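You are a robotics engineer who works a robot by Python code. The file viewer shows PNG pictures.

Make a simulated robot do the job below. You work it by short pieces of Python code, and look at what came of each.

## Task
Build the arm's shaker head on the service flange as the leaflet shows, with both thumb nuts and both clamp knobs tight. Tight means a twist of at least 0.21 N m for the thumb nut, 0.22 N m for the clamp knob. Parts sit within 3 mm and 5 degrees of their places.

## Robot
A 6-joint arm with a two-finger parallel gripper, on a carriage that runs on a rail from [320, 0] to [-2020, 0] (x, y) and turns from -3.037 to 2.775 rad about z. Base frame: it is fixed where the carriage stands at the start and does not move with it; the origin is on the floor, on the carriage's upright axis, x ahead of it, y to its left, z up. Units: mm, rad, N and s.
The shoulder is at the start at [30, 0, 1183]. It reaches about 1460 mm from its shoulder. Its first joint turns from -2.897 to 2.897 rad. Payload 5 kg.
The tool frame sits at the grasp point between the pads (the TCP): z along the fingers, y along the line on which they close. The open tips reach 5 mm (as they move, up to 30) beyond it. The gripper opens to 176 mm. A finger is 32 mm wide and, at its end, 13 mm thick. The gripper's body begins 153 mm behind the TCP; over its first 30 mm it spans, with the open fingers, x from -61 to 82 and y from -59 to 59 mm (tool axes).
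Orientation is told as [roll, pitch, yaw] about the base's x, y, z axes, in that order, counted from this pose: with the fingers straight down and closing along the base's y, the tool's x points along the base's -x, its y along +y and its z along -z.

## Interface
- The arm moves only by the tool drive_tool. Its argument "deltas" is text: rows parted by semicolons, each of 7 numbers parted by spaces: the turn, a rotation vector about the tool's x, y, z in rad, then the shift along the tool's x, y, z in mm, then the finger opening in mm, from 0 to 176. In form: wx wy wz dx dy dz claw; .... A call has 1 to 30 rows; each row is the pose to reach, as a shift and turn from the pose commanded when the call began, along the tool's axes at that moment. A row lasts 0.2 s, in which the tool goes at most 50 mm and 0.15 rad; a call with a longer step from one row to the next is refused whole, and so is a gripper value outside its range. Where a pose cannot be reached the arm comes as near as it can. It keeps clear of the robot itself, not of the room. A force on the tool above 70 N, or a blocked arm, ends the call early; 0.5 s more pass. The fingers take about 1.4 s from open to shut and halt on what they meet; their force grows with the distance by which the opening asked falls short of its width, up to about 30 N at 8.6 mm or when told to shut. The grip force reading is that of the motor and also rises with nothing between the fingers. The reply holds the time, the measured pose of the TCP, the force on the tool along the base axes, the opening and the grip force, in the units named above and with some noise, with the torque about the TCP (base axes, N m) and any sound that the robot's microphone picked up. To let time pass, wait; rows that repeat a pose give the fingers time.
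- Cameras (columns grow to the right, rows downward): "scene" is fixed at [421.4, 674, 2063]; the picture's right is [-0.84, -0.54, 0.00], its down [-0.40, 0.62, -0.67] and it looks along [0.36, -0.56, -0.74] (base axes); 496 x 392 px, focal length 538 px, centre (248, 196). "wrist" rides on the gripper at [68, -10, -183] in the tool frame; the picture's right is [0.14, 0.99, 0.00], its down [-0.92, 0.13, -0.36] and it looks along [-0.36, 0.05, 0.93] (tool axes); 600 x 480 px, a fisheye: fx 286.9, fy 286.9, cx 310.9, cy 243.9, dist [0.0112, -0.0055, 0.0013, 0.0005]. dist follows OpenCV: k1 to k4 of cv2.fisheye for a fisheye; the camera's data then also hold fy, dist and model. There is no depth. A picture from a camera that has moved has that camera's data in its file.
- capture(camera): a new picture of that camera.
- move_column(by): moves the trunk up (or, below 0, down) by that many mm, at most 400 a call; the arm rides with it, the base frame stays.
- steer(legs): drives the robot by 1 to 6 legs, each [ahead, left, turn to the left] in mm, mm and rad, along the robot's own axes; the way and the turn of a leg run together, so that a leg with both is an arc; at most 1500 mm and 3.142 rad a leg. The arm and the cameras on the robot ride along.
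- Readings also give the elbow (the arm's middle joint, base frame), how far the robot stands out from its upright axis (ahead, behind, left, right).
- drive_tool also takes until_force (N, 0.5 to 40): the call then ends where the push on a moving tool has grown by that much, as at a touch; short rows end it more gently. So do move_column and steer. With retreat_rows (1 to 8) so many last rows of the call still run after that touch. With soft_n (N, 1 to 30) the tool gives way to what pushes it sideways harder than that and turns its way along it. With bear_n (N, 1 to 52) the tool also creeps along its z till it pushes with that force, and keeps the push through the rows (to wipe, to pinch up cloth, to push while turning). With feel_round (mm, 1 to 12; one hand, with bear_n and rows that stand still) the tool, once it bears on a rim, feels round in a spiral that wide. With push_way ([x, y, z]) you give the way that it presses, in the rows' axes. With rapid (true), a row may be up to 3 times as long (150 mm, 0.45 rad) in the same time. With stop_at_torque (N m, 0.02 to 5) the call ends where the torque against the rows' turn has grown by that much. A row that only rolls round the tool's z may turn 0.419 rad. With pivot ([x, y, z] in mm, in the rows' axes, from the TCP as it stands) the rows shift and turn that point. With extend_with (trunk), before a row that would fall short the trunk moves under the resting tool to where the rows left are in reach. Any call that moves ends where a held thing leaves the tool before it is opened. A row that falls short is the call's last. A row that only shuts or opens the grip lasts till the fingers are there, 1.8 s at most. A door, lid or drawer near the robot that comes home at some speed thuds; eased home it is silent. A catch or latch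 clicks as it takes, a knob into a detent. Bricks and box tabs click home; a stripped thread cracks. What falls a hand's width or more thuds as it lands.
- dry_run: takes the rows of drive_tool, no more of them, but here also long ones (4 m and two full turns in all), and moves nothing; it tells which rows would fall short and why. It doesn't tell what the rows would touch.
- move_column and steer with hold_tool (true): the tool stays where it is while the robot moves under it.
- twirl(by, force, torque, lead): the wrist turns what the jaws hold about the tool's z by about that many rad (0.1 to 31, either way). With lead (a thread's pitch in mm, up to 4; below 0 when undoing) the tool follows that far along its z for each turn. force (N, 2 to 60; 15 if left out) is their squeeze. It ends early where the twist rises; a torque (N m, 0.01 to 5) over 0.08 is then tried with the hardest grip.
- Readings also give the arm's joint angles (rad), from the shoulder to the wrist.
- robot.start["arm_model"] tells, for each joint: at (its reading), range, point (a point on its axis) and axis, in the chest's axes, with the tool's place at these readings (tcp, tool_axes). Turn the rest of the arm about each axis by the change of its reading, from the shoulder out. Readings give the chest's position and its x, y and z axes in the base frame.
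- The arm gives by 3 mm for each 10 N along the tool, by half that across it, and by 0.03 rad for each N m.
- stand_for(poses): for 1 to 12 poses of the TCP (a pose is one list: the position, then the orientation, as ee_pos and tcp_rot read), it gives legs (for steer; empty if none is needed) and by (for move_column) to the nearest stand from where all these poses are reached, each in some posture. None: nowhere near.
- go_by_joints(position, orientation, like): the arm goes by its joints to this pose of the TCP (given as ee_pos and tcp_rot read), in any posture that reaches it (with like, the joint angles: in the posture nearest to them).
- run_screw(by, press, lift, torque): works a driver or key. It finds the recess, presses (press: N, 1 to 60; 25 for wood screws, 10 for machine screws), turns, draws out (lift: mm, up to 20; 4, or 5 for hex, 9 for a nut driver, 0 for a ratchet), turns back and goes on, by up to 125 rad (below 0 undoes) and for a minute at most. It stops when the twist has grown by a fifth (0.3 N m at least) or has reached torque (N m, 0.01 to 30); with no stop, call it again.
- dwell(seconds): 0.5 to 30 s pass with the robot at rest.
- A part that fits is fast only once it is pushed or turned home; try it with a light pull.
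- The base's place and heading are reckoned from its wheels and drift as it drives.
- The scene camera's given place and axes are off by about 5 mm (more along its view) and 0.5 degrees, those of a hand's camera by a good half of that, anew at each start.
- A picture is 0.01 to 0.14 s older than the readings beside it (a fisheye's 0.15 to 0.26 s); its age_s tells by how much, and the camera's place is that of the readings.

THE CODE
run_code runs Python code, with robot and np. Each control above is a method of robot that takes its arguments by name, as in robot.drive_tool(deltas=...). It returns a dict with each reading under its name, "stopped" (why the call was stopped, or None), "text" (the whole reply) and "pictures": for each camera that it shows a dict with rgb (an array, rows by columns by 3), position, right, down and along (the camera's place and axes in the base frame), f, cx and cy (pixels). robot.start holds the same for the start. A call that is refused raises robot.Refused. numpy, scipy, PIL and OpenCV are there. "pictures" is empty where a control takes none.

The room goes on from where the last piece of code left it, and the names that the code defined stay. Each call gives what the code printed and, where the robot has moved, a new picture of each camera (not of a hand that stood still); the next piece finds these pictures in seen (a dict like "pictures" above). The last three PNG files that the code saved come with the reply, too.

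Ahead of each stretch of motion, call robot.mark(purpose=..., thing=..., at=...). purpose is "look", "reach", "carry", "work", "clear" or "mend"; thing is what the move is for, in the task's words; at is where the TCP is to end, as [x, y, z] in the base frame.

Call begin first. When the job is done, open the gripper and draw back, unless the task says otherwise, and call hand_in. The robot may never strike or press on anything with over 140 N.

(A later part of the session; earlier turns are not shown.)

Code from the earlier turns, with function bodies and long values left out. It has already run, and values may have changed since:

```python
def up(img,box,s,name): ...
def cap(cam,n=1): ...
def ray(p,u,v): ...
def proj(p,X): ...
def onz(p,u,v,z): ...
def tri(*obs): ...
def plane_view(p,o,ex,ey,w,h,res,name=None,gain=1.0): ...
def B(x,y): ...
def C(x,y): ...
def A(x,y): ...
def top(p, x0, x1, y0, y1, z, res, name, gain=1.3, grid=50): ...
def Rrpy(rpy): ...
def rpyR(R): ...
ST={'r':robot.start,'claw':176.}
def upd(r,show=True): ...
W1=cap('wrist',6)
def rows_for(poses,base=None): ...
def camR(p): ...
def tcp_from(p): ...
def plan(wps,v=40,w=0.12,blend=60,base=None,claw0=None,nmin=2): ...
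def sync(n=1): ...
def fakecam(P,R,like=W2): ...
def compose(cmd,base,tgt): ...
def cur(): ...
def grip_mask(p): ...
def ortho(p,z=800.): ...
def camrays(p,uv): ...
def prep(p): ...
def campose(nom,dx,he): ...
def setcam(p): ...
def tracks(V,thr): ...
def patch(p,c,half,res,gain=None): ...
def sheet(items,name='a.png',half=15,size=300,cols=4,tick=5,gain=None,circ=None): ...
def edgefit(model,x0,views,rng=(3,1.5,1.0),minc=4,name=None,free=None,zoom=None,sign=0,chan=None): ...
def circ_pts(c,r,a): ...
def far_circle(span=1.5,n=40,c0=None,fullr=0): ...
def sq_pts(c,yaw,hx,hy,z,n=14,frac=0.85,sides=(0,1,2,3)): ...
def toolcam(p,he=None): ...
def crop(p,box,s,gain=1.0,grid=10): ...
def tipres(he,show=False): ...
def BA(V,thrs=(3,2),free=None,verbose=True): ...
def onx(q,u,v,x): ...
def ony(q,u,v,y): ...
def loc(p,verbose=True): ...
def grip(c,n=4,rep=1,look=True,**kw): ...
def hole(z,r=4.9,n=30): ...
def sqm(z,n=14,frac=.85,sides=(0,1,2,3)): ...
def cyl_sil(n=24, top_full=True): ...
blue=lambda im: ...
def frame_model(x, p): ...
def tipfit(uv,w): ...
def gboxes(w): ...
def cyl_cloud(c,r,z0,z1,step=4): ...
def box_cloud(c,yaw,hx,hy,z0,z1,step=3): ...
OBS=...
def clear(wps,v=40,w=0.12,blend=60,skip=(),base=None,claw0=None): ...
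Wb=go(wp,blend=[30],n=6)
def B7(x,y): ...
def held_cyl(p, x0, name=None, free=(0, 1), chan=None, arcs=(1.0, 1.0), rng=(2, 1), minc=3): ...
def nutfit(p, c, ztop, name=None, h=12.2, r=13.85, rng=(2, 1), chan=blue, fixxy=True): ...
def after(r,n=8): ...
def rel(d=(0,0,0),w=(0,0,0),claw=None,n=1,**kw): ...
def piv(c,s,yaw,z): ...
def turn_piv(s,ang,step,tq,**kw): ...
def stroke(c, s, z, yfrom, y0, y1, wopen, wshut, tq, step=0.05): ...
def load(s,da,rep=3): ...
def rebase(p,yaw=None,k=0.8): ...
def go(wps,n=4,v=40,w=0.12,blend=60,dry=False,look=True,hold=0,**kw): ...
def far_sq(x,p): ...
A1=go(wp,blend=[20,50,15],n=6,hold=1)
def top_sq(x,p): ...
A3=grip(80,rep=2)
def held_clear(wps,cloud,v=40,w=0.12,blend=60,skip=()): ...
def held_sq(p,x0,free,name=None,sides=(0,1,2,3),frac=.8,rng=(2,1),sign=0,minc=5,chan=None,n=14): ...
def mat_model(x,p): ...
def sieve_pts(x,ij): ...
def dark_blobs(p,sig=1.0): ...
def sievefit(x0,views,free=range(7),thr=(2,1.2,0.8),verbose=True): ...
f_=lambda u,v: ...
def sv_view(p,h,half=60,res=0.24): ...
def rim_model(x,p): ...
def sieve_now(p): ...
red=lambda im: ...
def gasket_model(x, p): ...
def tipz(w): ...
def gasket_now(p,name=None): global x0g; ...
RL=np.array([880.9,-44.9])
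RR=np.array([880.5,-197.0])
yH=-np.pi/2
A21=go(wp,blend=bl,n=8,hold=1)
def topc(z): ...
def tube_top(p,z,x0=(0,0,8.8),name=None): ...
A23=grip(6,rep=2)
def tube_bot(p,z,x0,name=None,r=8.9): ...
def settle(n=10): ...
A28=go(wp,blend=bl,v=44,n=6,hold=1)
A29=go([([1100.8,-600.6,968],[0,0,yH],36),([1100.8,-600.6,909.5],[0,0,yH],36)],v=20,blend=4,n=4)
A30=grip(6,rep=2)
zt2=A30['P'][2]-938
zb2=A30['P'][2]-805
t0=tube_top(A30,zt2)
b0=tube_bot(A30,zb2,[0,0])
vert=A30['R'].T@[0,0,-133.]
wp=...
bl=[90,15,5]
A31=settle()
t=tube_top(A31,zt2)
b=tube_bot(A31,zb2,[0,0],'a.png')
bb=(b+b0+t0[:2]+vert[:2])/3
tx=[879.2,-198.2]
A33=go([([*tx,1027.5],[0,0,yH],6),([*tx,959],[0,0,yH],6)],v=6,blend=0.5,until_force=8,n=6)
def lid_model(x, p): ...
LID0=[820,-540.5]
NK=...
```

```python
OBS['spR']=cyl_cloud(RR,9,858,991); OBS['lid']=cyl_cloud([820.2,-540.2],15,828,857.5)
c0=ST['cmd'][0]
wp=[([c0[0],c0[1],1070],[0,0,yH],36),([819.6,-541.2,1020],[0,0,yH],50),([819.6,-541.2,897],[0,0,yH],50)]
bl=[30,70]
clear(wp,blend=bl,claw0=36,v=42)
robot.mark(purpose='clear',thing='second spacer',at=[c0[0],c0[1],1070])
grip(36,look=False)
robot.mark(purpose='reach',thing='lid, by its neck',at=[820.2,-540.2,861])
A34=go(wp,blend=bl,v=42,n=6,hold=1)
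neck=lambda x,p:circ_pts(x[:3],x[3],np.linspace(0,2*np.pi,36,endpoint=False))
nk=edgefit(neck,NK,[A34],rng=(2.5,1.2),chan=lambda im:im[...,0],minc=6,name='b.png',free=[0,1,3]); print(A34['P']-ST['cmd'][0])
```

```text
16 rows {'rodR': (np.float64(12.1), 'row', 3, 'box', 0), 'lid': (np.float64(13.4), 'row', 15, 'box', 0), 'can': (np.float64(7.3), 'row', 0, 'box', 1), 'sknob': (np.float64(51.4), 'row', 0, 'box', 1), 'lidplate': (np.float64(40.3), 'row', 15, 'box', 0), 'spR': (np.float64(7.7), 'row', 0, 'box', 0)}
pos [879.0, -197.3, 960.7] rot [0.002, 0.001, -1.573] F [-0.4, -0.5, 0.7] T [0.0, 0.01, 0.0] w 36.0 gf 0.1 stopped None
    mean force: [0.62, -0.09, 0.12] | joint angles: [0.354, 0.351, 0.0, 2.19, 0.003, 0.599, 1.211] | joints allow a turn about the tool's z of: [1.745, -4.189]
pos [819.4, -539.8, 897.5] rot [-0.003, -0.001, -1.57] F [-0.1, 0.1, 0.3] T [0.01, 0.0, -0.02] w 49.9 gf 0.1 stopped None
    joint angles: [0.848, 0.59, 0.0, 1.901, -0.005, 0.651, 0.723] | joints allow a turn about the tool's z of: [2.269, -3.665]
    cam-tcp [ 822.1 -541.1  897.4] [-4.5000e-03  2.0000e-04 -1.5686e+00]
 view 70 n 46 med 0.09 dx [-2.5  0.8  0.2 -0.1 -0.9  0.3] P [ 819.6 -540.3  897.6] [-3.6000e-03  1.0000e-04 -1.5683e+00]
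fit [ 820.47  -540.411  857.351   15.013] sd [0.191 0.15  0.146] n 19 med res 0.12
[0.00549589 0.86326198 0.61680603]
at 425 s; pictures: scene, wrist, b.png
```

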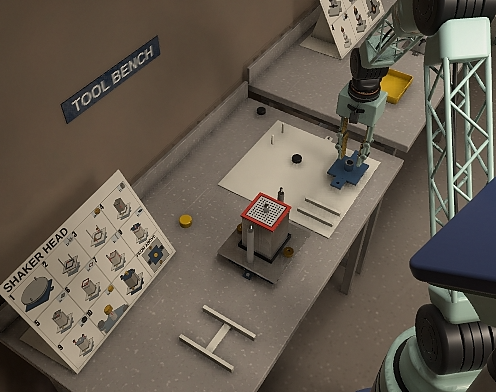

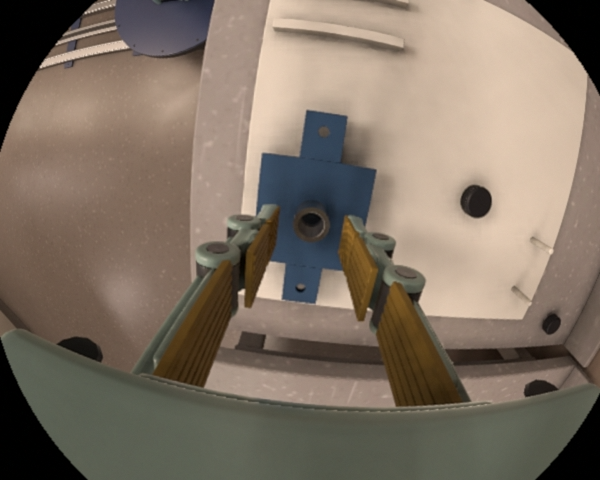

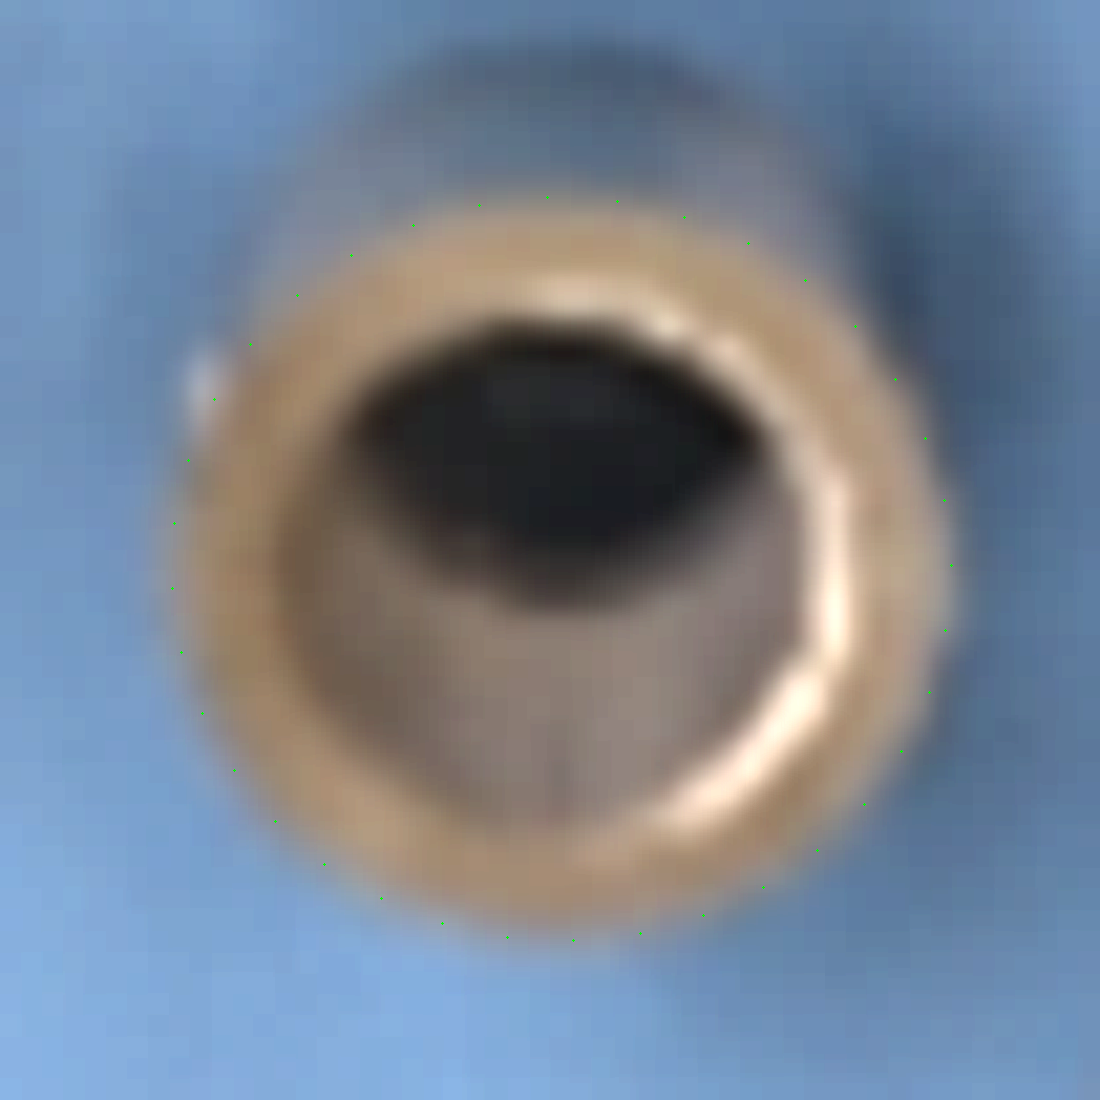

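```python
A35=go([([820.3,-541.1,861.2],[0.002,0,yH],50)],v=12,until_force=4,n=4)
assert not ST['r']['stopped']
A36=grip(15,rep=2,n=8); loc(A36)
assert 27<ST['r']['gripper_width']<32
def holes_model(x,p):
    # cx,cy,z,yaw,tilt along the ears,r
    e=np.array([-np.sin(x[3])*np.cos(x[4]),np.cos(x[3])*np.cos(x[4]),np.sin(x[4])]); a=np.linspace(0,2*np.pi,24,endpoint=False); o=[circ_pts(x[:3]+s_*76*e,x[5],a) for s_ in (1,-1)]
    return np.vstack([o[0][0],o[1][0]]),np.vstack([o[0][1],o[1][1]])
LID0=[820.3,-540.3]
l36=edgefit(lid_model,[820.3,-540.3,0,828.6,50.5,17.5,92.4,4.4],[A34,A36],rng=(2,1),minc=8,free=[0,1,2,3,4,5,6])
sheet([(A36,[820.3,-540.3+76,l36[3]]),(A36,[820.3,-540.3-76,l36[3]]),(A34,[820.3,-540.3+76,l36[3]]),(A34,[820.3,-540.3-76,l36[3]])],half=12,tick=2,size=360,circ=[4.8])
LIT=A36['R'].T@(np.array([l36[0],l36[1],l36[3]])-A36['P']); lyaw=l36[2]-rpyR(A36['R'])[2]; print(LIT,lyaw)
robot.mark(purpose='carry',thing='lid onto the rods',at=[880.7,-121,1027])
yL=-lyaw+0.0026*0
wp=[([820.3,-541.1,1085],[0,0,yH],15),([879.8,-122.5,1085],[0,0,yL],15),([879.8,-122.5,1055],[0,0,yL],15)]
bl=[110,22]
cloudL=np.vstack([box_cloud([0,0],0,50.5,50.5,LIT[2],LIT[2]+5),box_cloud([0,0],0,92.5,17.5,LIT[2],LIT[2]+5)])
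OBS.pop('lid'); OBS.pop('lidplate')
held_clear(wp,cloudL,blend=bl,v=40)
A37=go(wp,blend=bl,v=40,n=1,look=False)
A37=settle()
```

```text
pos [820.0, -541.4, 864.0] rot [-0.003, -0.001, -1.57] F [0.4, -0.5, -0.2] T [0.0, -0.02, -0.02] w 49.9 gf 0.0 stopped None
    joint angles: [0.848, 0.632, 0.0, 1.918, -0.005, 0.595, 0.723] | joints allow a turn about the tool's z of: [2.269, -3.665]
    cam-tcp [ 821.4 -541.2  863.4] [-1.5000e-03  7.0000e-04 -1.5681e+00]
 view 71 n 29 med 0.09 dx [-1.   0.9  0.   1.   2.2 -0.2] P [ 820.4 -540.3  863.5] [-0.0038  0.0017 -1.5683]
pos [820.2, -539.5, 860.8] rot [0.004, 0.005, -1.57] F [-0.2, 1.2, -0.1] T [0.0, 0.03, -0.03] w 29.9 gf 29.9 stopped None
    mean force: [0.3, 0.14, -0.11] | joint angles: [0.852, 0.632, 0.0, 1.92, 0.01, 0.592, 0.707] | joints allow a turn about the tool's z of: [2.269, -3.665]
    cam-tcp [ 821.5 -541.2  861.3] [ 0.0037  0.0051 -1.5673]
 view 72 n 29 med 0.08 dx [-1.7  0.7  0.2  0.7 -0.1 -0.9] P [ 819.8 -540.5  861.5] [ 0.0038  0.0058 -1.5683]
fit [ 8.20074e+02 -5.40740e+02 -2.00000e-03  8.27612e+02  5.10450e+01
  1.79660e+01  9.34840e+01  4.40000e+00] sd [1.170e-01 8.140e-01 1.000e-03 2.689e+00 5.950e-01 2.200e-01 1.115e+00] n 137 med res 0.23
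[-0.40467027  0.1260664  33.87483235] 1.5657631829136156
held {'rodR': (np.float64(14.0), 18), 'rodL': (np.float64(11.9), 18), 'can': (np.float64(25.6), 18), 'sknob': (np.float64(9.7), 18), 'spL': (np.float64(25.9), 18), 'spR': (np.float64(26.4), 18)}
pos [878.6, -121.3, 1055.1] rot [0.002, -0.004, -1.569] F [0.0, -0.2, -3.5] T [-0.01, -0.03, 0.0] w 29.9 gf 29.9 stopped None
    joint angles: [0.22, 0.213, 0.0, 2.142, -0.005, 0.785, 1.351] | joints allow a turn about the tool's z of: [1.571, -4.363]
    cam-tcp [ 881.  -121.6 1053.9] [ 0.0033 -0.0027 -1.5691]
pos [878.6, -121.1, 1054.9] rot [0.002, -0.005, -1.569] F [-0.2, 0.1, -3.1] T [0.0, 0.04, 0.01] w 29.9 gf 29.5 stopped None
    mean force: [-0.09, 0.14, -3.2] | joint angles: [0.218, 0.213, 0.0, 2.142, -0.005, 0.785, 1.351]
    cam-tcp [ 881.1 -121.3 1053.9] [ 0.0029 -0.0033 -1.5686]
 view 73 n 238 med 0.10 dx [-0.8  0.5  1.  -1.7  0.2 -0.1] P [ 880.3 -120.8 1054.9] [ 0.0028 -0.005  -1.5687]
at 433 s; pictures: scene, wrist, a.png
```

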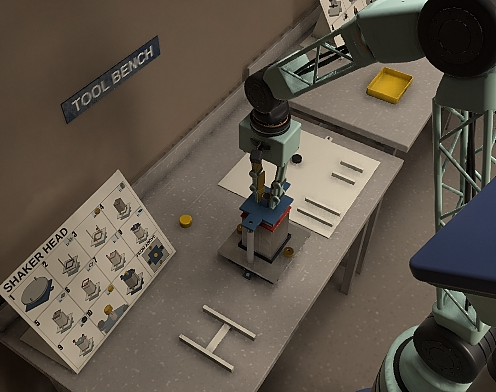

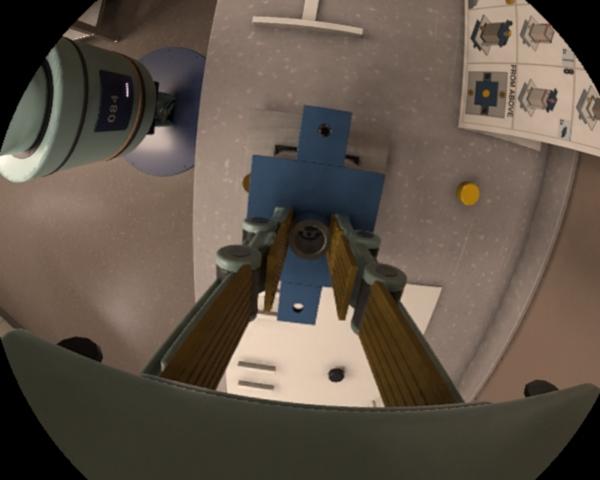

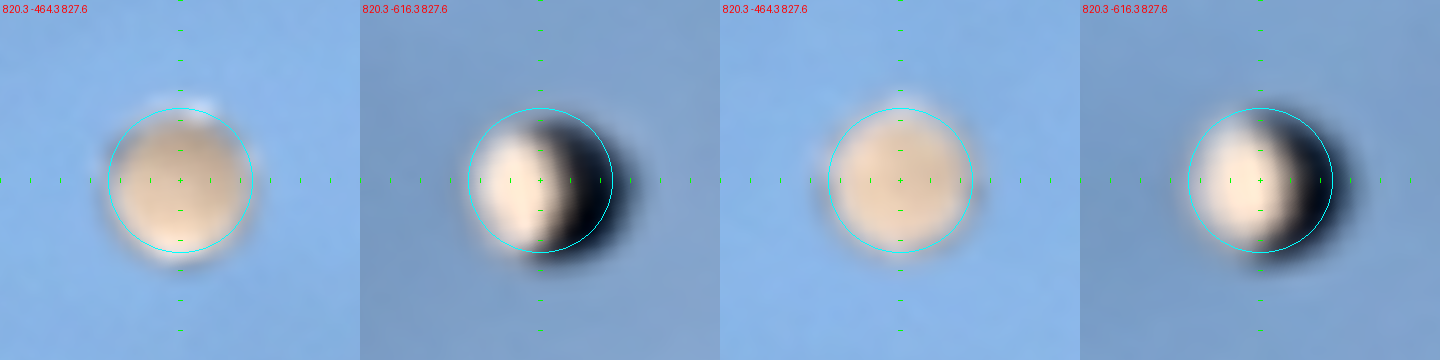

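```python
Ht=[A36['R'].T@(np.array(h)-A36['P']) for h in ([819.8,-464.3,828.8],[819.7,-616.3,828.8])]
Hb=[A37['P']+A37['R']@h for h in Ht]; print(np.round(Hb,2))
sheet([(A37,Hb[0]),(A37,Hb[1]),(A37,[*RL,1011]),(A37,[*RR,1011])],half=12,tick=2,size=380,circ=[3,4.9])
```

```text
[[ 880.27  -44.96 1021.37]
 [ 880.11 -196.95 1023.02]]
at 433 s; pictures: a.png
```

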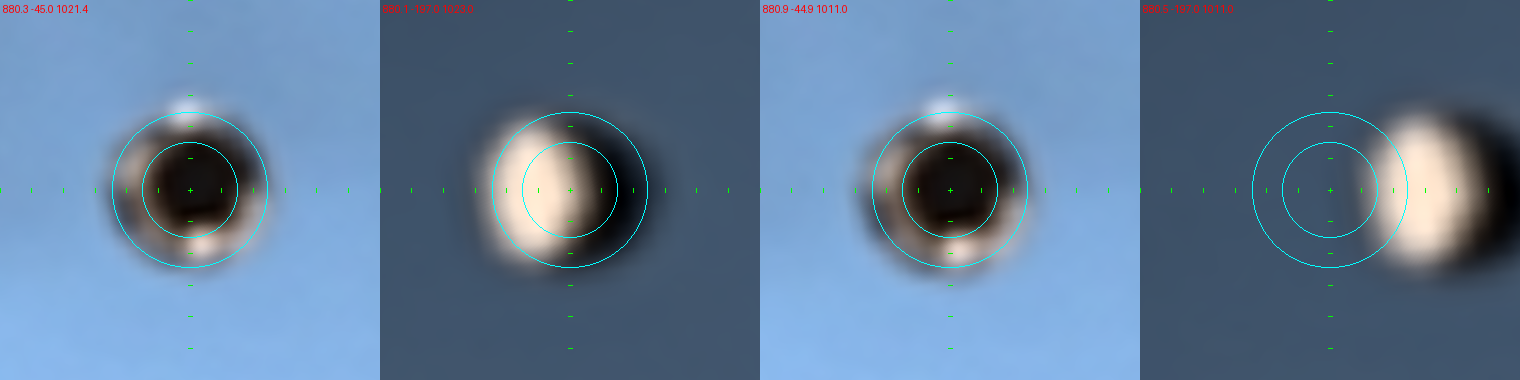

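```python
A38=go([([880.4,-122.7,1052.5],[0,0.007,yL],15),([880.4,-122.7,1023],[0,0.007,yL],15)],v=2.5,blend=1,until_force=7,n=8)
Hb=[A38['P']+A38['R']@h for h in Ht]; print(np.round(Hb,2))
S3=cap('scene',8); crop(S3,(230,165,310,265),10,1.5).save('a.png')
```

```text
pos [880.4, -121.4, 1031.6] rot [0.003, 0.01, -1.568] F [-0.7, 0.3, -3.1] T [-0.01, 0.0, 0.01] w 29.9 gf 29.4 stopped stopped in row 15: the force on the tool changed by as much as was asked; the commanded pose now lies on the row's line, as far along as the tool got
    joint angles: [0.227, 0.241, 0.0, 2.166, 0.012, 0.733, 1.33] | joints allow a turn about the tool's z of: [1.571, -4.363]
    cam-tcp [ 882.4 -120.9 1029.8] [ 0.0051  0.0083 -1.5679]
    cmd now [ 880.4 -122.7 1031.6]
 view 74 n 236 med 0.10 dx [-1.5 -0.7  1.  -0.7  0.7 -0. ] P [ 880.9 -121.6 1030.8] [ 0.0043  0.0076 -1.5679]
[[ 880.89  -45.31  998.21]
 [ 880.84 -197.31  997.94]]
at 436 s; pictures: scene, wrist, a.png
```

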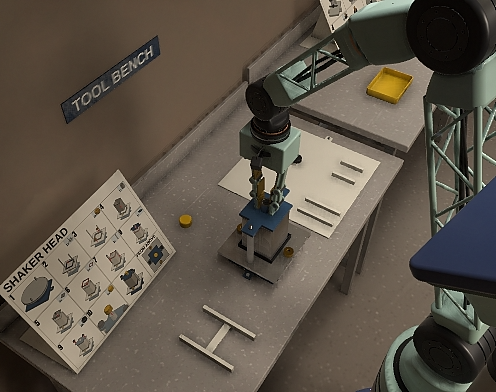

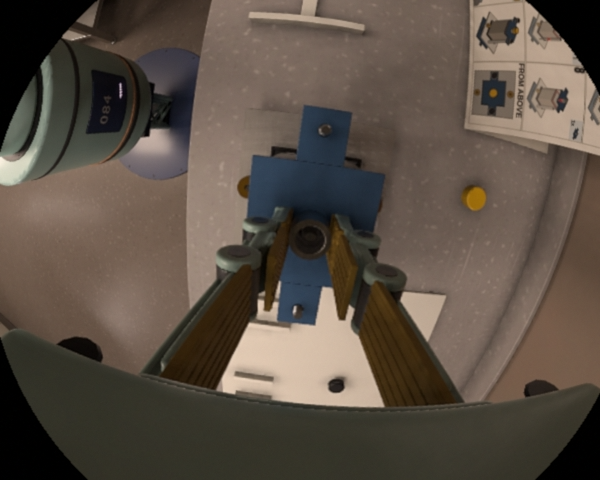

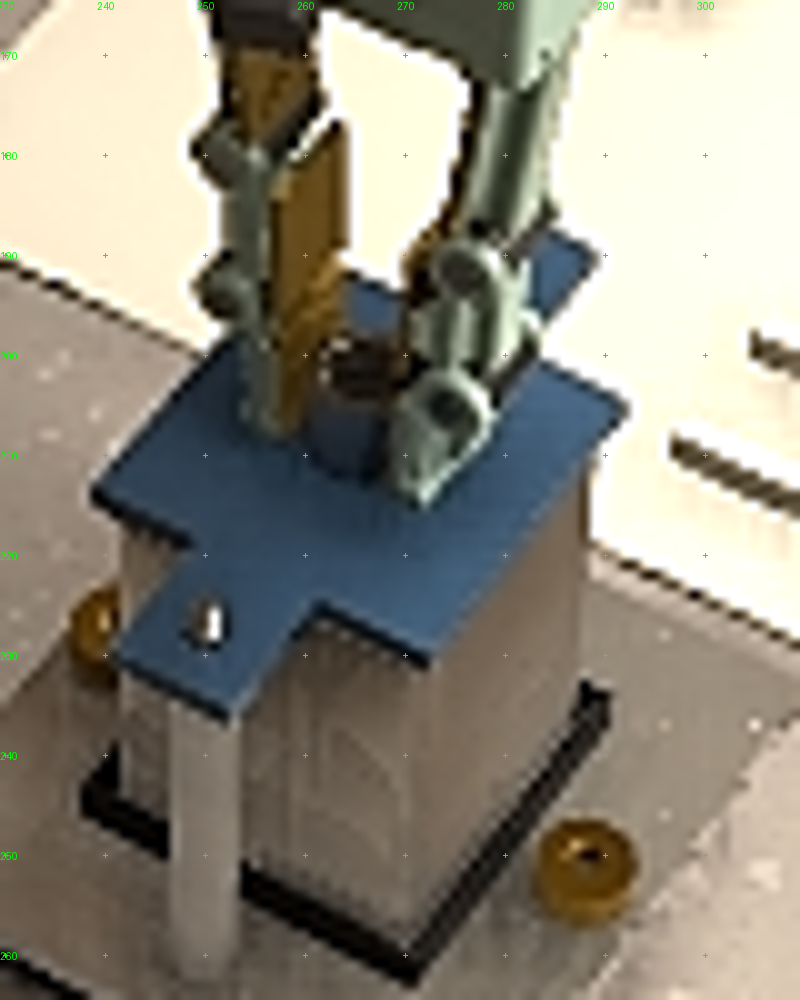

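```python
robot.mark(purpose='work',thing='press the lid home',at=[880.9,-121.5,1030])
A39=go([([880.4,-122.7,1026.5],[0,0.006,yL],15)],v=2,n=8,hold=1)
Hb=[A39['P']+A39['R']@h for h in Ht]; print(np.round(Hb,2))
gray=lambda im:im.mean(2)
K1=edgefit(cyl_sil(),[988,-501,16,823,806],[W1,A21,A23,A28,A34,A36,Wb],rng=(3,1.5,1),name='a.png',zoom=380,minc=15)
K2=edgefit(cyl_sil(),[1220,-654,16,818,800],[A28,A34,A36],rng=(4,2,1),name='b.png',zoom=450,minc=15)
```

```text
pos [880.5, -121.0, 1031.6] rot [0.003, 0.01, -1.568] F [-1.1, 0.7, 11.2] T [0.06, 0.11, 0.0] w 29.9 gf 29.7 stopped None
    joint angles: [0.227, 0.243, 0.0, 2.164, 0.014, 0.735, 1.328] | joints allow a turn about the tool's z of: [1.571, -4.363]
    cam-tcp [ 882.4 -120.6 1029.8] [ 0.0045  0.0092 -1.5677]
 view 75 n 242 med 0.09 dx [-1.4 -0.6  0.7 -0.9  1.  -0. ] P [ 881.1 -121.2 1030.5] [ 0.0035  0.0082 -1.5678]
[[ 881.    -44.91  998.01]
 [ 880.97 -196.91  997.64]]
fit [ 987.739 -500.436   16.405  822.851  811.176] sd [0.043 0.041 0.057 0.162 0.204] n 336 med res 0.10
fit [1222.496 -654.955   15.942  817.557  803.844] sd [0.185 0.119 0.126 0.211 0.333] n 135 med res 0.12
at 438 s; pictures: scene, wrist, a.png, b.png
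```

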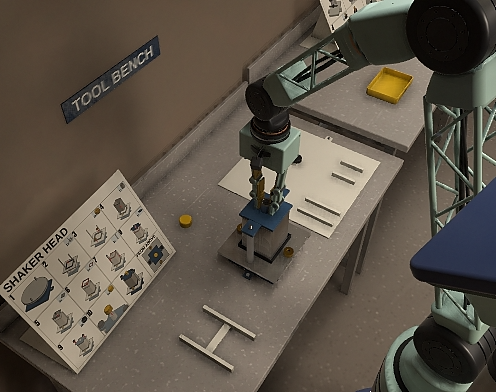

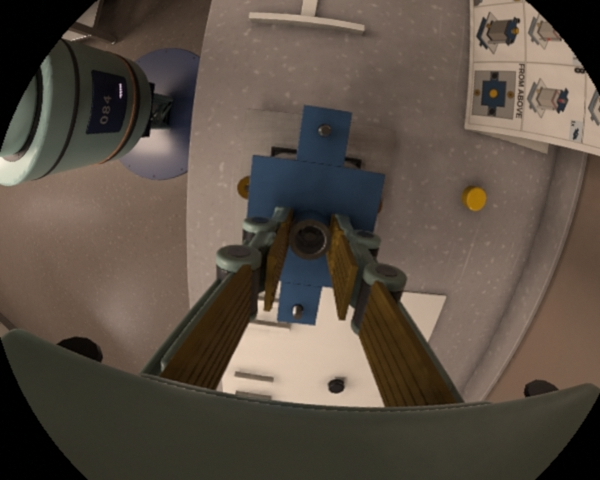

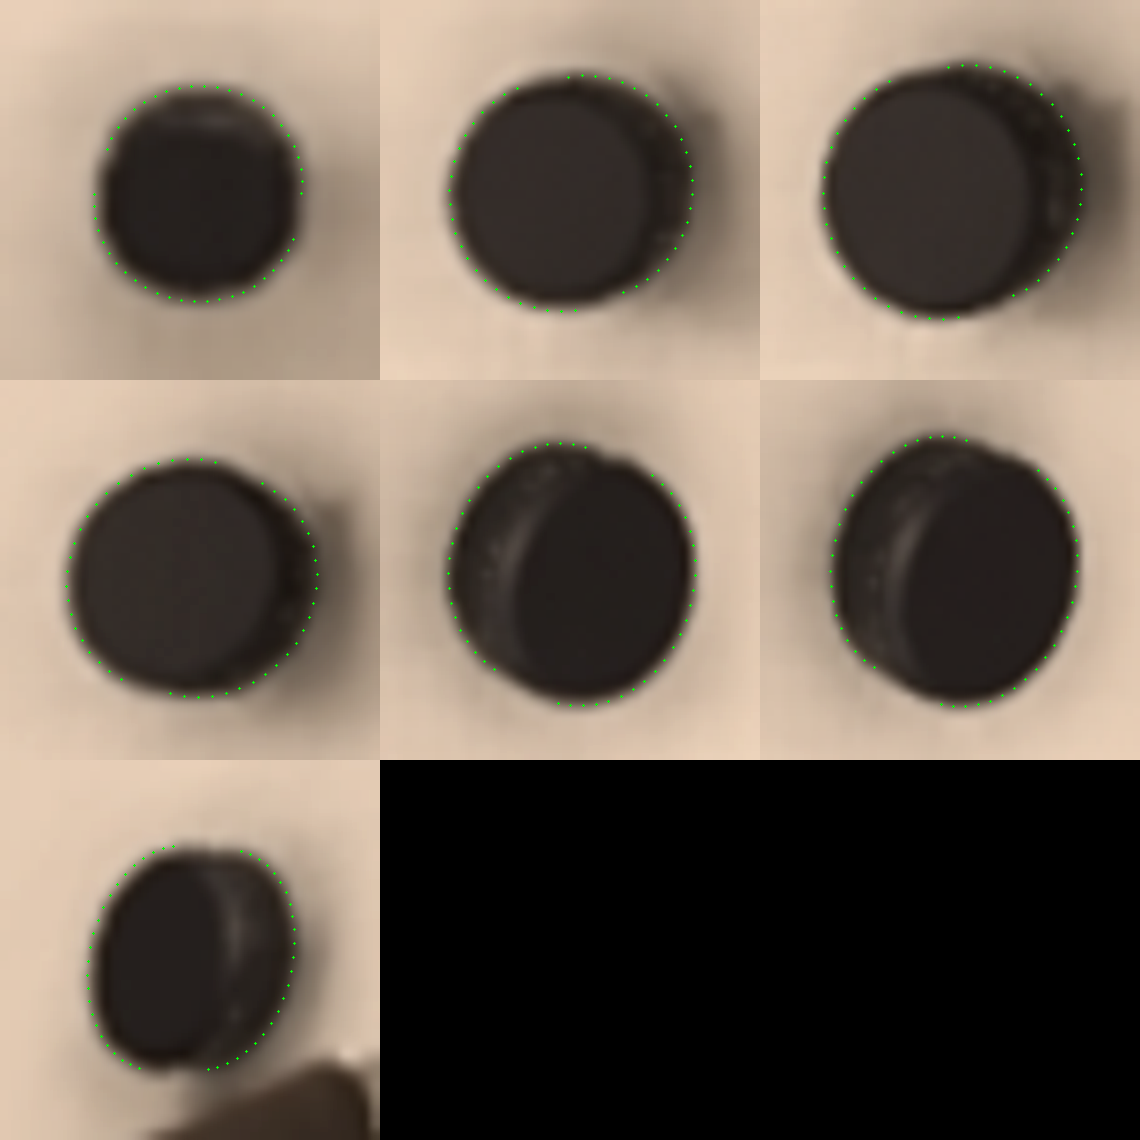

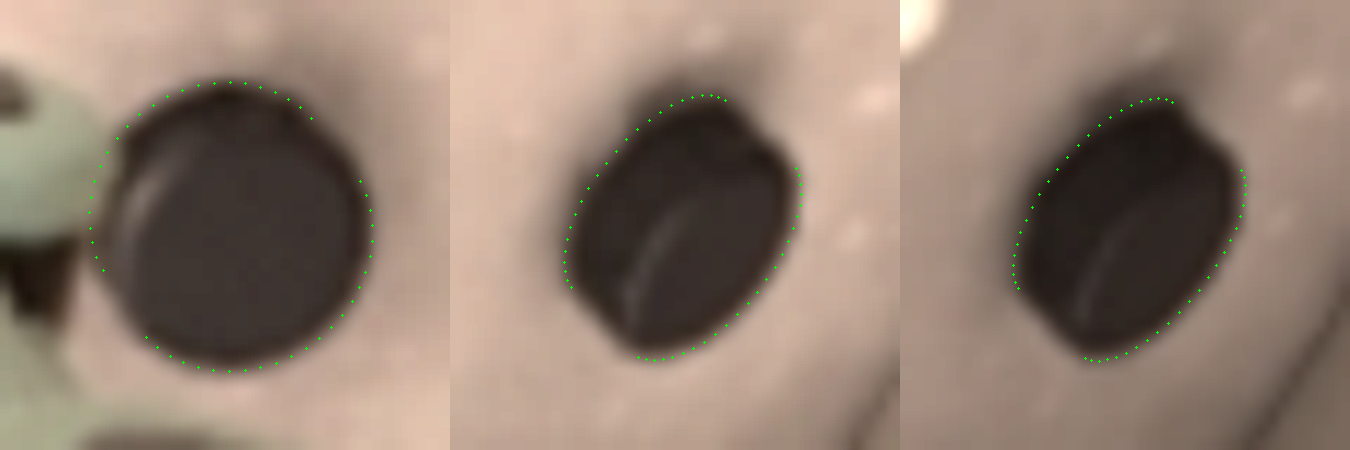

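```python
OBS['lid']=np.vstack([box_cloud([881,-121],0,50.5,50.5,992,998),box_cloud([881,-121],0,17.5,92.5,992,998)]); OBS['neck']=cyl_cloud([881,-121],15,998,1026.5); OBS.pop('sknob')
OBS['peg1']=cyl_cloud([1100,-531],4,805,845); OBS['peg2']=cyl_cloud([1100,-601],4,805,845)
c0=ST['cmd'][0]
wp=[([c0[0],c0[1],1085],[0,0,yH],48),([975,-420,1040],[0,0,-0.3],50),([987.4,-501.3,930],[0,0,0],50),([987.4,-501.3,868],[0,0,0],50)]
bl=[25,70,30]
clear(wp,blend=bl,claw0=48,v=42,w=0.14)
robot.mark(purpose='clear',thing='lid',at=[c0[0],c0[1],1085])
grip(48,look=False)
robot.mark(purpose='reach',thing='first clamp knob',at=[987.7,-500.4,839])
A40=go(wp,blend=bl,v=42,w=0.14,n=6,hold=2)
k1=edgefit(cyl_sil(),K1,[A40],rng=(3,1.5,1),name='a.png',zoom=700,minc=15,free=[0,1,2]); print(A40['P']-ST['cmd'][0])
crop(A40,(420,20,600,260),5,1.5).save('b.png')
```

```text
18 rows {'rodR': (np.float64(31.0), 'row', 5, 'box', 3), 'can': (np.float64(13.0), 'row', 0, 'box', 3), 'spL': (np.float64(57.5), 'row', 0, 'box', 0), 'spR': (np.float64(50.4), 'row', 5, 'box', 3), 'lid': (np.float64(6.0), 'row', 0, 'box', 0), 'neck': (np.float64(8.4), 'row', 0, 'box', 0)}
pos [880.0, -120.6, 1031.2] rot [0.003, 0.008, -1.568] F [0.6, 0.3, -0.1] T [-0.02, 0.01, 0.01] w 48.3 gf 0.1 stopped None
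    mean force: [-0.03, 0.29, -0.68] | joint angles: [0.225, 0.243, 0.0, 2.164, 0.012, 0.735, 1.332] | joints allow a turn about the tool's z of: [1.571, -4.363]
pos [985.7, -499.0, 868.4] rot [0.002, -0.001, 0.001] F [0.0, 0.0, 0.2] T [-0.05, 0.04, 0.01] w 49.6 gf 0.1 stopped None
    mean force: [0.23, -0.03, -0.29] | joint angles: [0.661, 0.723, 0.0, 1.684, 0.002, 0.737, -0.667] | joints allow a turn about the tool's z of: [3.665, -2.269]
    cam-tcp [ 987.  -499.2  867.3] [0.0029 0.0002 0.0022]
 view 76 n 98 med 0.10 dx [-2.  -0.4  0.6  1.1  1.   0.2] P [ 985.  -499.6  867.9] [0.004  0.0012 0.0024]
fit [ 987.381 -500.224   16.512  822.851  811.176] sd [0.076 0.074 0.053] n 48 med res 0.11
[-2.35972068  1.71073713 -0.09209302]
at 443 s; pictures: scene, wrist, a.png, b.png
```

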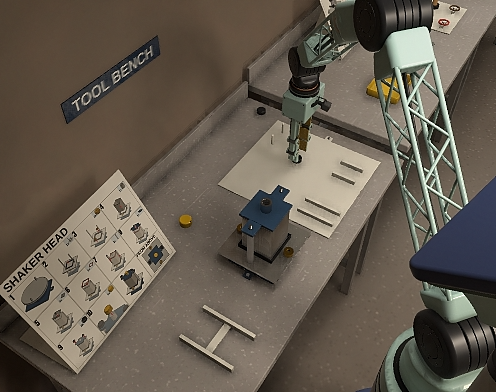

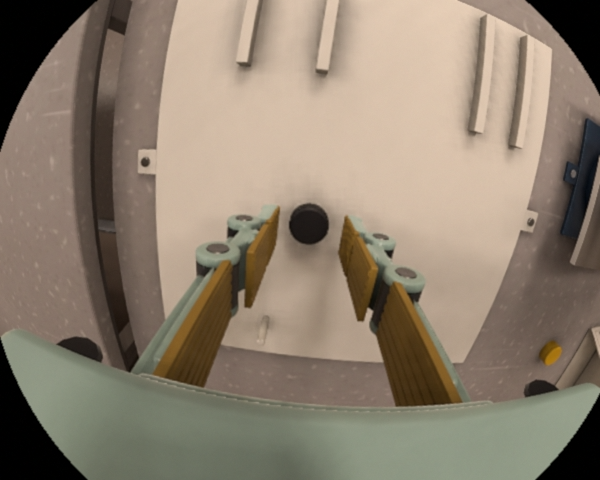

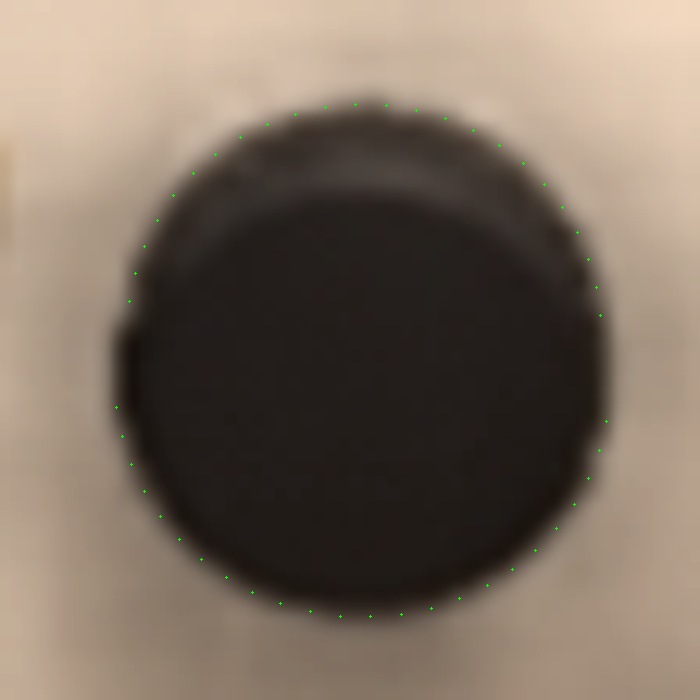

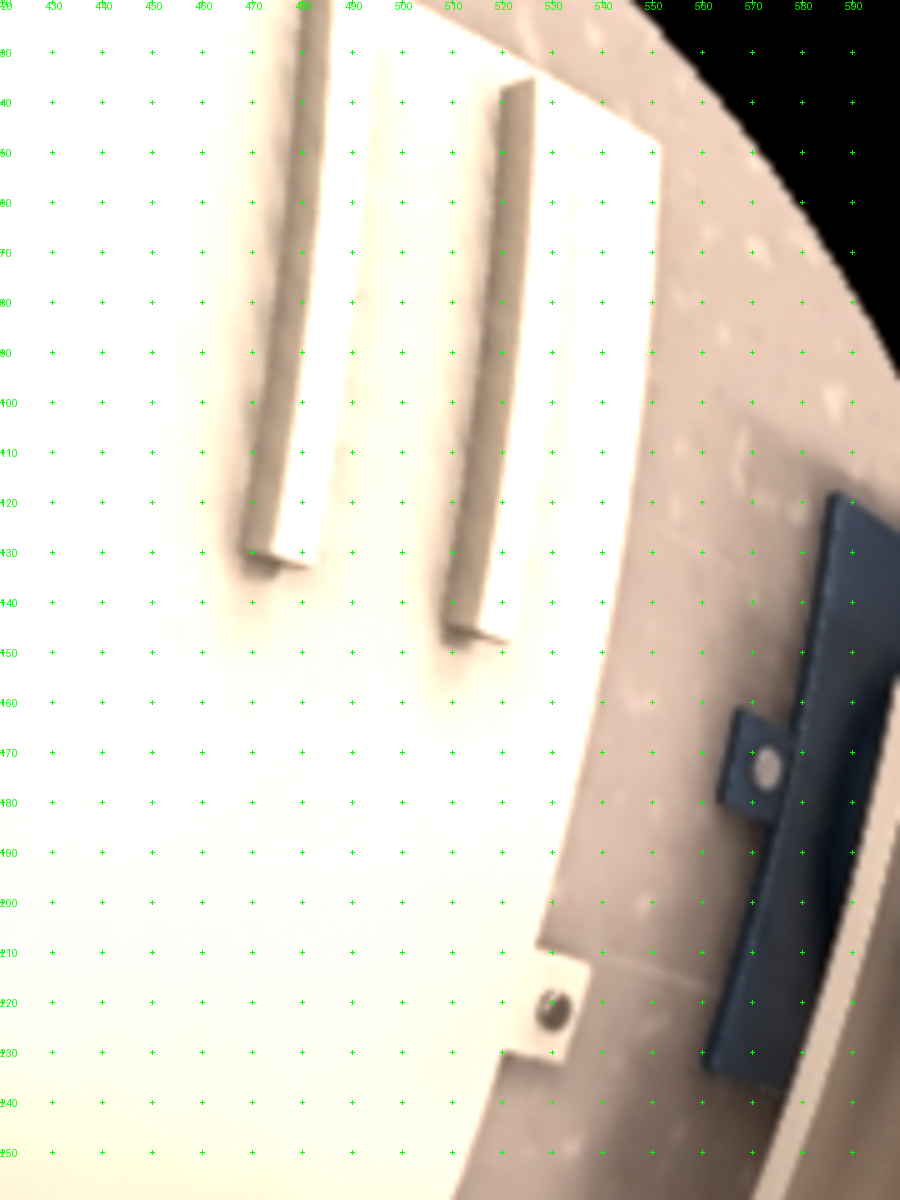

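```python
A41=go([([989.7,-501.9,839.5],[-0.002,0,0],50)],v=12,n=4,hold=1)
e=edgefit(cyl_sil(),k1,[A41],rng=(3,1.5,1),minc=15,free=[0,1]); off=e[:2]-A41['P'][:2]; print('knob - tcp',off)
assert np.abs(off).max()<2.5
A42=grip(25,rep=2,n=8); loc(A42); zk=A42['P'][2]-805.0
assert 29<ST['r']['gripper_width']<35
kx=held_cyl(A42,[0,0,16.4,zk-17.85,zk-6.2],name='a.png',free=(0,1),minc=10)
robot.mark(purpose='carry',thing='first clamp knob onto its rod',at=[880.5,-197,1038])
zh=1011+zk+5
wp=[([989.7,-501.9,zh+22],[0,0,0.5],25),([893,-222,zh+22],[0,0,1.45],25),([880.5,-198.3,zh+10],[0,0,1.5],25),([880.5,-198.3,zh],[0,0,1.5],25)]
bl=[110,15,5]
clear(wp,blend=bl,claw0=32,v=42)
A43=go(wp,blend=bl,v=42,n=1,look=False)
A43=settle()
kx=held_cyl(A43,[0,0,16.4,zk-17.85,zk-6.2],name='b.png',free=(0,1),minc=5)
print(A43['P']+A43['R']@[kx[0],kx[1],zk])
```

```text
pos [988.9, -500.4, 838.3] rot [-0.003, -0.002, -0.001] F [0.1, 0.5, -0.8] T [0.03, 0.01, 0.01] w 49.6 gf 0.1 stopped None
    joint angles: [0.658, 0.756, 0.0, 1.691, -0.002, 0.689, -0.66] | joints allow a turn about the tool's z of: [3.665, -2.269]
    cam-tcp [ 990.5 -501.1  838.4] [-0.0036 -0.0001  0.0024]
 view 77 n 70 med 0.11 dx [-2.3  0.2  0.2  3.9  0.3 -0.6] P [ 988.2 -500.9  838.6] [0.0003 0.0002 0.0019]
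fit [ 987.355 -500.243   16.512  822.851  811.176] sd [0.077 0.075] n 48 med res 0.12
knob - tcp [-0.79935635  0.65427503]
pos [988.9, -500.3, 838.3] rot [-0.003, -0.002, -0.001] F [0.1, -0.8, 1.2] T [0.02, -0.02, 0.01] w 32.6 gf 23.2 stopped None
    mean force: [0.21, -0.15, 0.1] | joint angles: [0.658, 0.756, 0.0, 1.691, -0.002, 0.689, -0.66] | joints allow a turn about the tool's z of: [3.665, -2.269]
    cam-tcp [ 990.4 -501.1  838.4] [-0.0037 -0.0002  0.0025]
 view 78 n 68 med 0.11 dx [-1.9  0.3 -0.3  1.7 -1.6 -0.7] P [ 988.5 -500.8  838.1] [-0.002  -0.0019  0.0018]
fit [ 1.332 -0.101 16.4   15.215 26.865] sd [0.066 0.111] n 40 med res 0.15
  bottom in base [ 987.26 -500.95  811.2 ]
17 rows {'rodR': (np.float64(12.3), 'row', 16, 'box', 0), 'can': (np.float64(30.9), 'row', 16, 'box', 0), 'spR': (np.float64(29.1), 'row', 16, 'box', 0), 'lid': (np.float64(21.9), 'row', 16, 'box', 0), 'neck': (np.float64(46.8), 'row', 16, 'box', 0)}
pos [880.8, -196.3, 1047.0] rot [0.001, 0.0, 1.5] F [1.0, 0.2, -0.2] T [0.04, 0.01, 0.01] w 32.6 gf 23.2 stopped None
    joint angles: [0.349, 0.251, 0.0, 2.101, 0.0, 0.791, -1.852] | joints allow a turn about the tool's z of: [4.712, -1.047]
    cam-tcp [ 880.9 -197.3 1047.6] [3.5000e-03 4.0000e-04 1.4985e+00]
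pos [880.7, -196.1, 1047.1] rot [0.001, 0.0, 1.5] F [0.9, 0.7, 0.9] T [0.0, 0.01, 0.02] w 32.6 gf 23.6 stopped None
    mean force: [-0.15, -0.28, -0.34] | joint angles: [0.349, 0.251, 0.0, 2.103, 0.0, 0.789, -1.85]
    cam-tcp [ 880.8 -196.9 1047.6] [2.6000e-03 1.1000e-03 1.4982e+00]
 view 79 n 188 med 0.10 dx [-0.1 -0.1 -0.   1.3 -0.   1.5] P [ 880.7 -197.  1047.6] [ 2.7000e-03 -1.0000e-04  1.4997e+00]
fit [ 1.184 -0.201 16.4   15.215 26.865] sd [0.081 0.135] n 34 med res 0.14
  bottom in base [ 880.71 -198.17 1020.77]
[ 880.69232664 -198.16932759 1014.56541717]
at 450 s; pictures: scene, wrist, a.png, b.png
```

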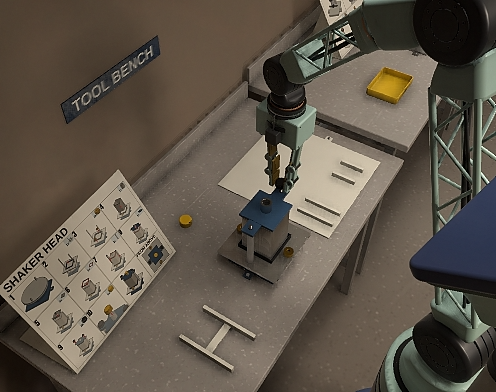

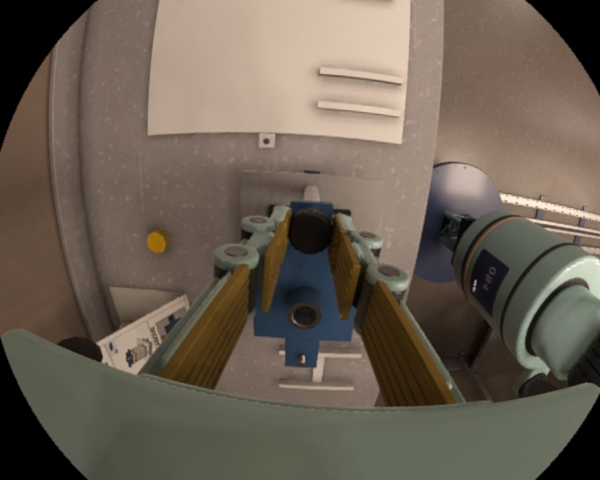

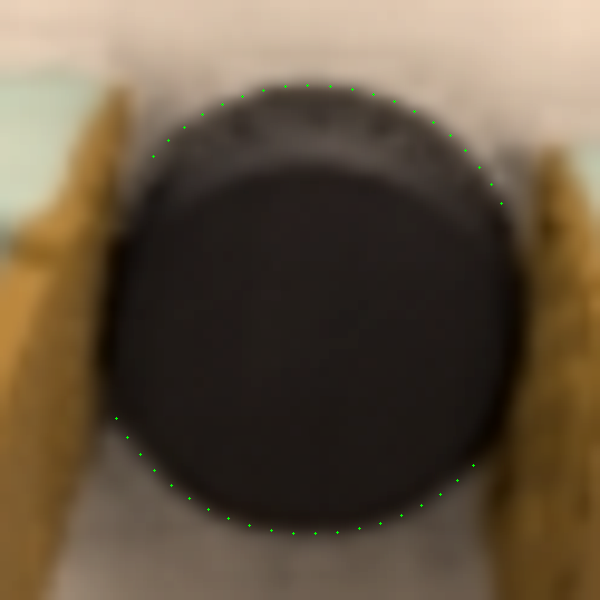

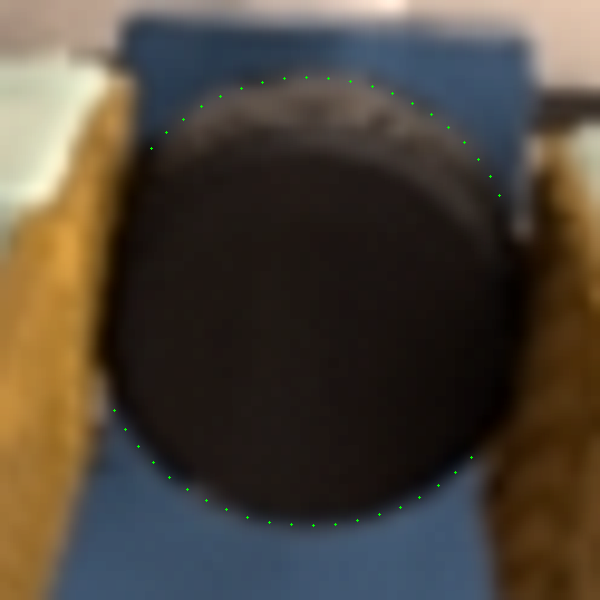

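```python
c0=ST['cmd'][0]
tx=[c0[0]-0.2,c0[1]+1.2]
A44=go([([*tx,c0[2]-1.5],[0,0,1.5],25),([*tx,c0[2]-18],[0,0,1.5],25)],v=2,blend=0.7,until_force=5,n=6)
kx=held_cyl(A44,[1.2,-0.15,16.4,zk-17.85,zk-6.2],name='b.png',free=(0,1),minc=5)
print(A44['P']+A44['R']@[kx[0],kx[1],zk])
```

```text
pos [879.4, -193.9, 1036.0] rot [0.001, -0.003, 1.497] F [4.5, 3.0, -0.2] T [0.03, -0.04, -0.04] w 32.6 gf 23.4 stopped stopped in row 9: the force on the tool changed by as much as was asked; the commanded pose now lies on the row's line, as far along as the tool got
    joint angles: [0.349, 0.262, 0.0, 2.117, 0.003, 0.763, -1.852] | joints allow a turn about the tool's z of: [4.712, -1.047]
    cam-tcp [ 881.1 -195.9 1037. ] [ 2.000e-04 -1.300e-03  1.499e+00]
    cmd now [ 880.3 -197.1 1036.6]
 view 80 n 187 med 0.12 dx [-0.9 -0.1 -0.8  0.4  0.8  0.4] P [ 880.2 -196.  1036.1] [ 1.1000e-03 -1.7000e-03  1.4993e+00]
fit [ 1.132 -0.124 16.4   15.215 26.865] sd [0.078 0.11 ] n 38 med res 0.16
  bottom in base [ 880.22 -197.09 1009.28]
[ 880.2149688  -197.08039541 1003.07984158]
at 452 s; pictures: scene, wrist, b.png
```

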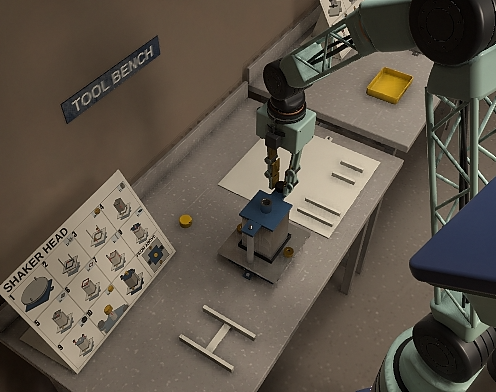

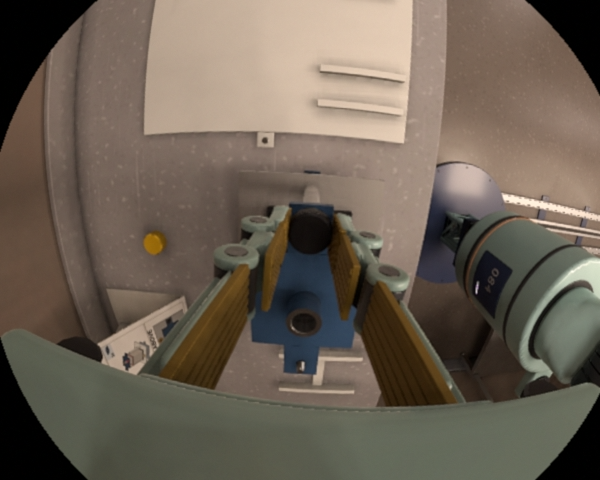

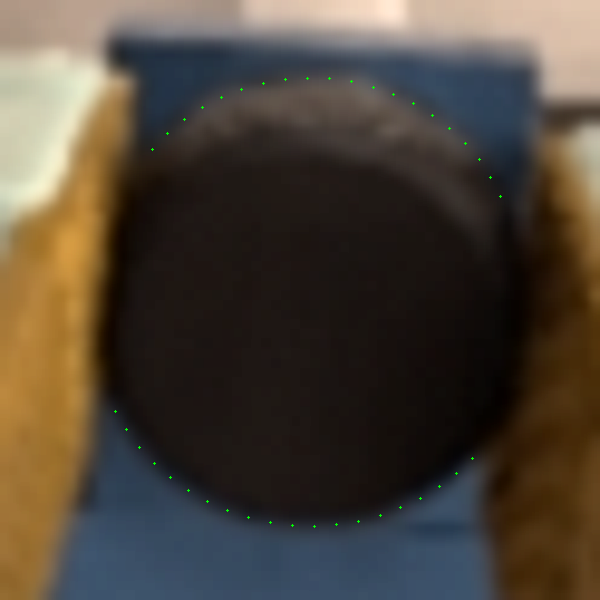

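```python
robot.mark(purpose='work',thing='screw the first clamp knob tight',at=[880.4,-197,1031])
d=Rrpy([0,0,1.5]).T@np.array([0.9,-0.55,0])
r=robot.drive_tool(deltas='0 0 0 0 0 0 38; 0 0 0 %.2f %.2f %.2f 38'%tuple(d)); upd(r)
r=robot.twirl(by=31,force=15,torque=0.35,lead=1.25); print(r['text'])
A45=after(r)
x=nutfit(A45,[880.4,-197.0],1016,'a.png',h=11.65,r=16.4,rng=(3,2,1),chan=None)
```

```text
pos [880.9, -195.8, 1035.6] rot [0.001, -0.003, 1.497] F [-0.1, 0.6, -0.3] T [0.01, 0.0, -0.02] w 38.3 gf 0.0 stopped None
    joint angles: [0.351, 0.264, 0.0, 2.114, 0.002, 0.764, -1.854] | joints allow a turn about the tool's z of: [4.712, -1.047]
clock: 514.0
ee_pos: [880.3, -197.8, 1031.5]
tcp_rot: [-0.012, -0.002, -2.869]
contact_force: [0.5, 0.6, 0.3]
mean force: [0.01, -0.06, -0.05]
torque: [-0.01, 0.02, -0.02]
gripper_width: 49.0
grasp_force: 0.1
joint angles: [0.356, 0.272, 0.0, 2.115, 0.012, 0.764, 2.501]
elbow: [551.3, -75.5, 1679.4]
trunk travel left (down, up): [-30.0, 320.0]
robot x, y, heading: [317.4, 3.2, -0.003]
stands out: [652.0, 2567.0, 353.0, 266.0]
chest position: [316.5, 0.7, 1063.8]
chest axes: [[1.0, -0.003, 0.0], [0.003, 1.0, 0.0], [0.0, 0.0, 1.0]]
fingers rolled: 20.071
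strokes: 7
pos [880.3, -197.8, 1031.5] rot [-0.012, -0.002, -2.869] F [0.5, 0.6, 0.3] T [-0.01, 0.02, -0.02] w 49.0 gf 0.1 stopped None
    mean force: [0.01, -0.06, -0.05] | joint angles: [0.356, 0.272, 0.0, 2.115, 0.012, 0.764, 2.501] | fingers rolled: 20.071 | strokes: 7
    cam-tcp [ 880.3 -198.8 1030.7] [-0.0106 -0.0047 -2.8679]
 view 81 n 206 med 0.08 dx [ 0.8  1.   0.8  1.4 -1.1 -0.5] P [ 881.1 -197.8 1031.5] [-0.0116 -0.0032 -2.8683]
fit [ 880.4   -197.      16.4   1017.235] sd [0.265] n 41 med res 0.40
at 514 s; pictures: scene, wrist, a.png
```

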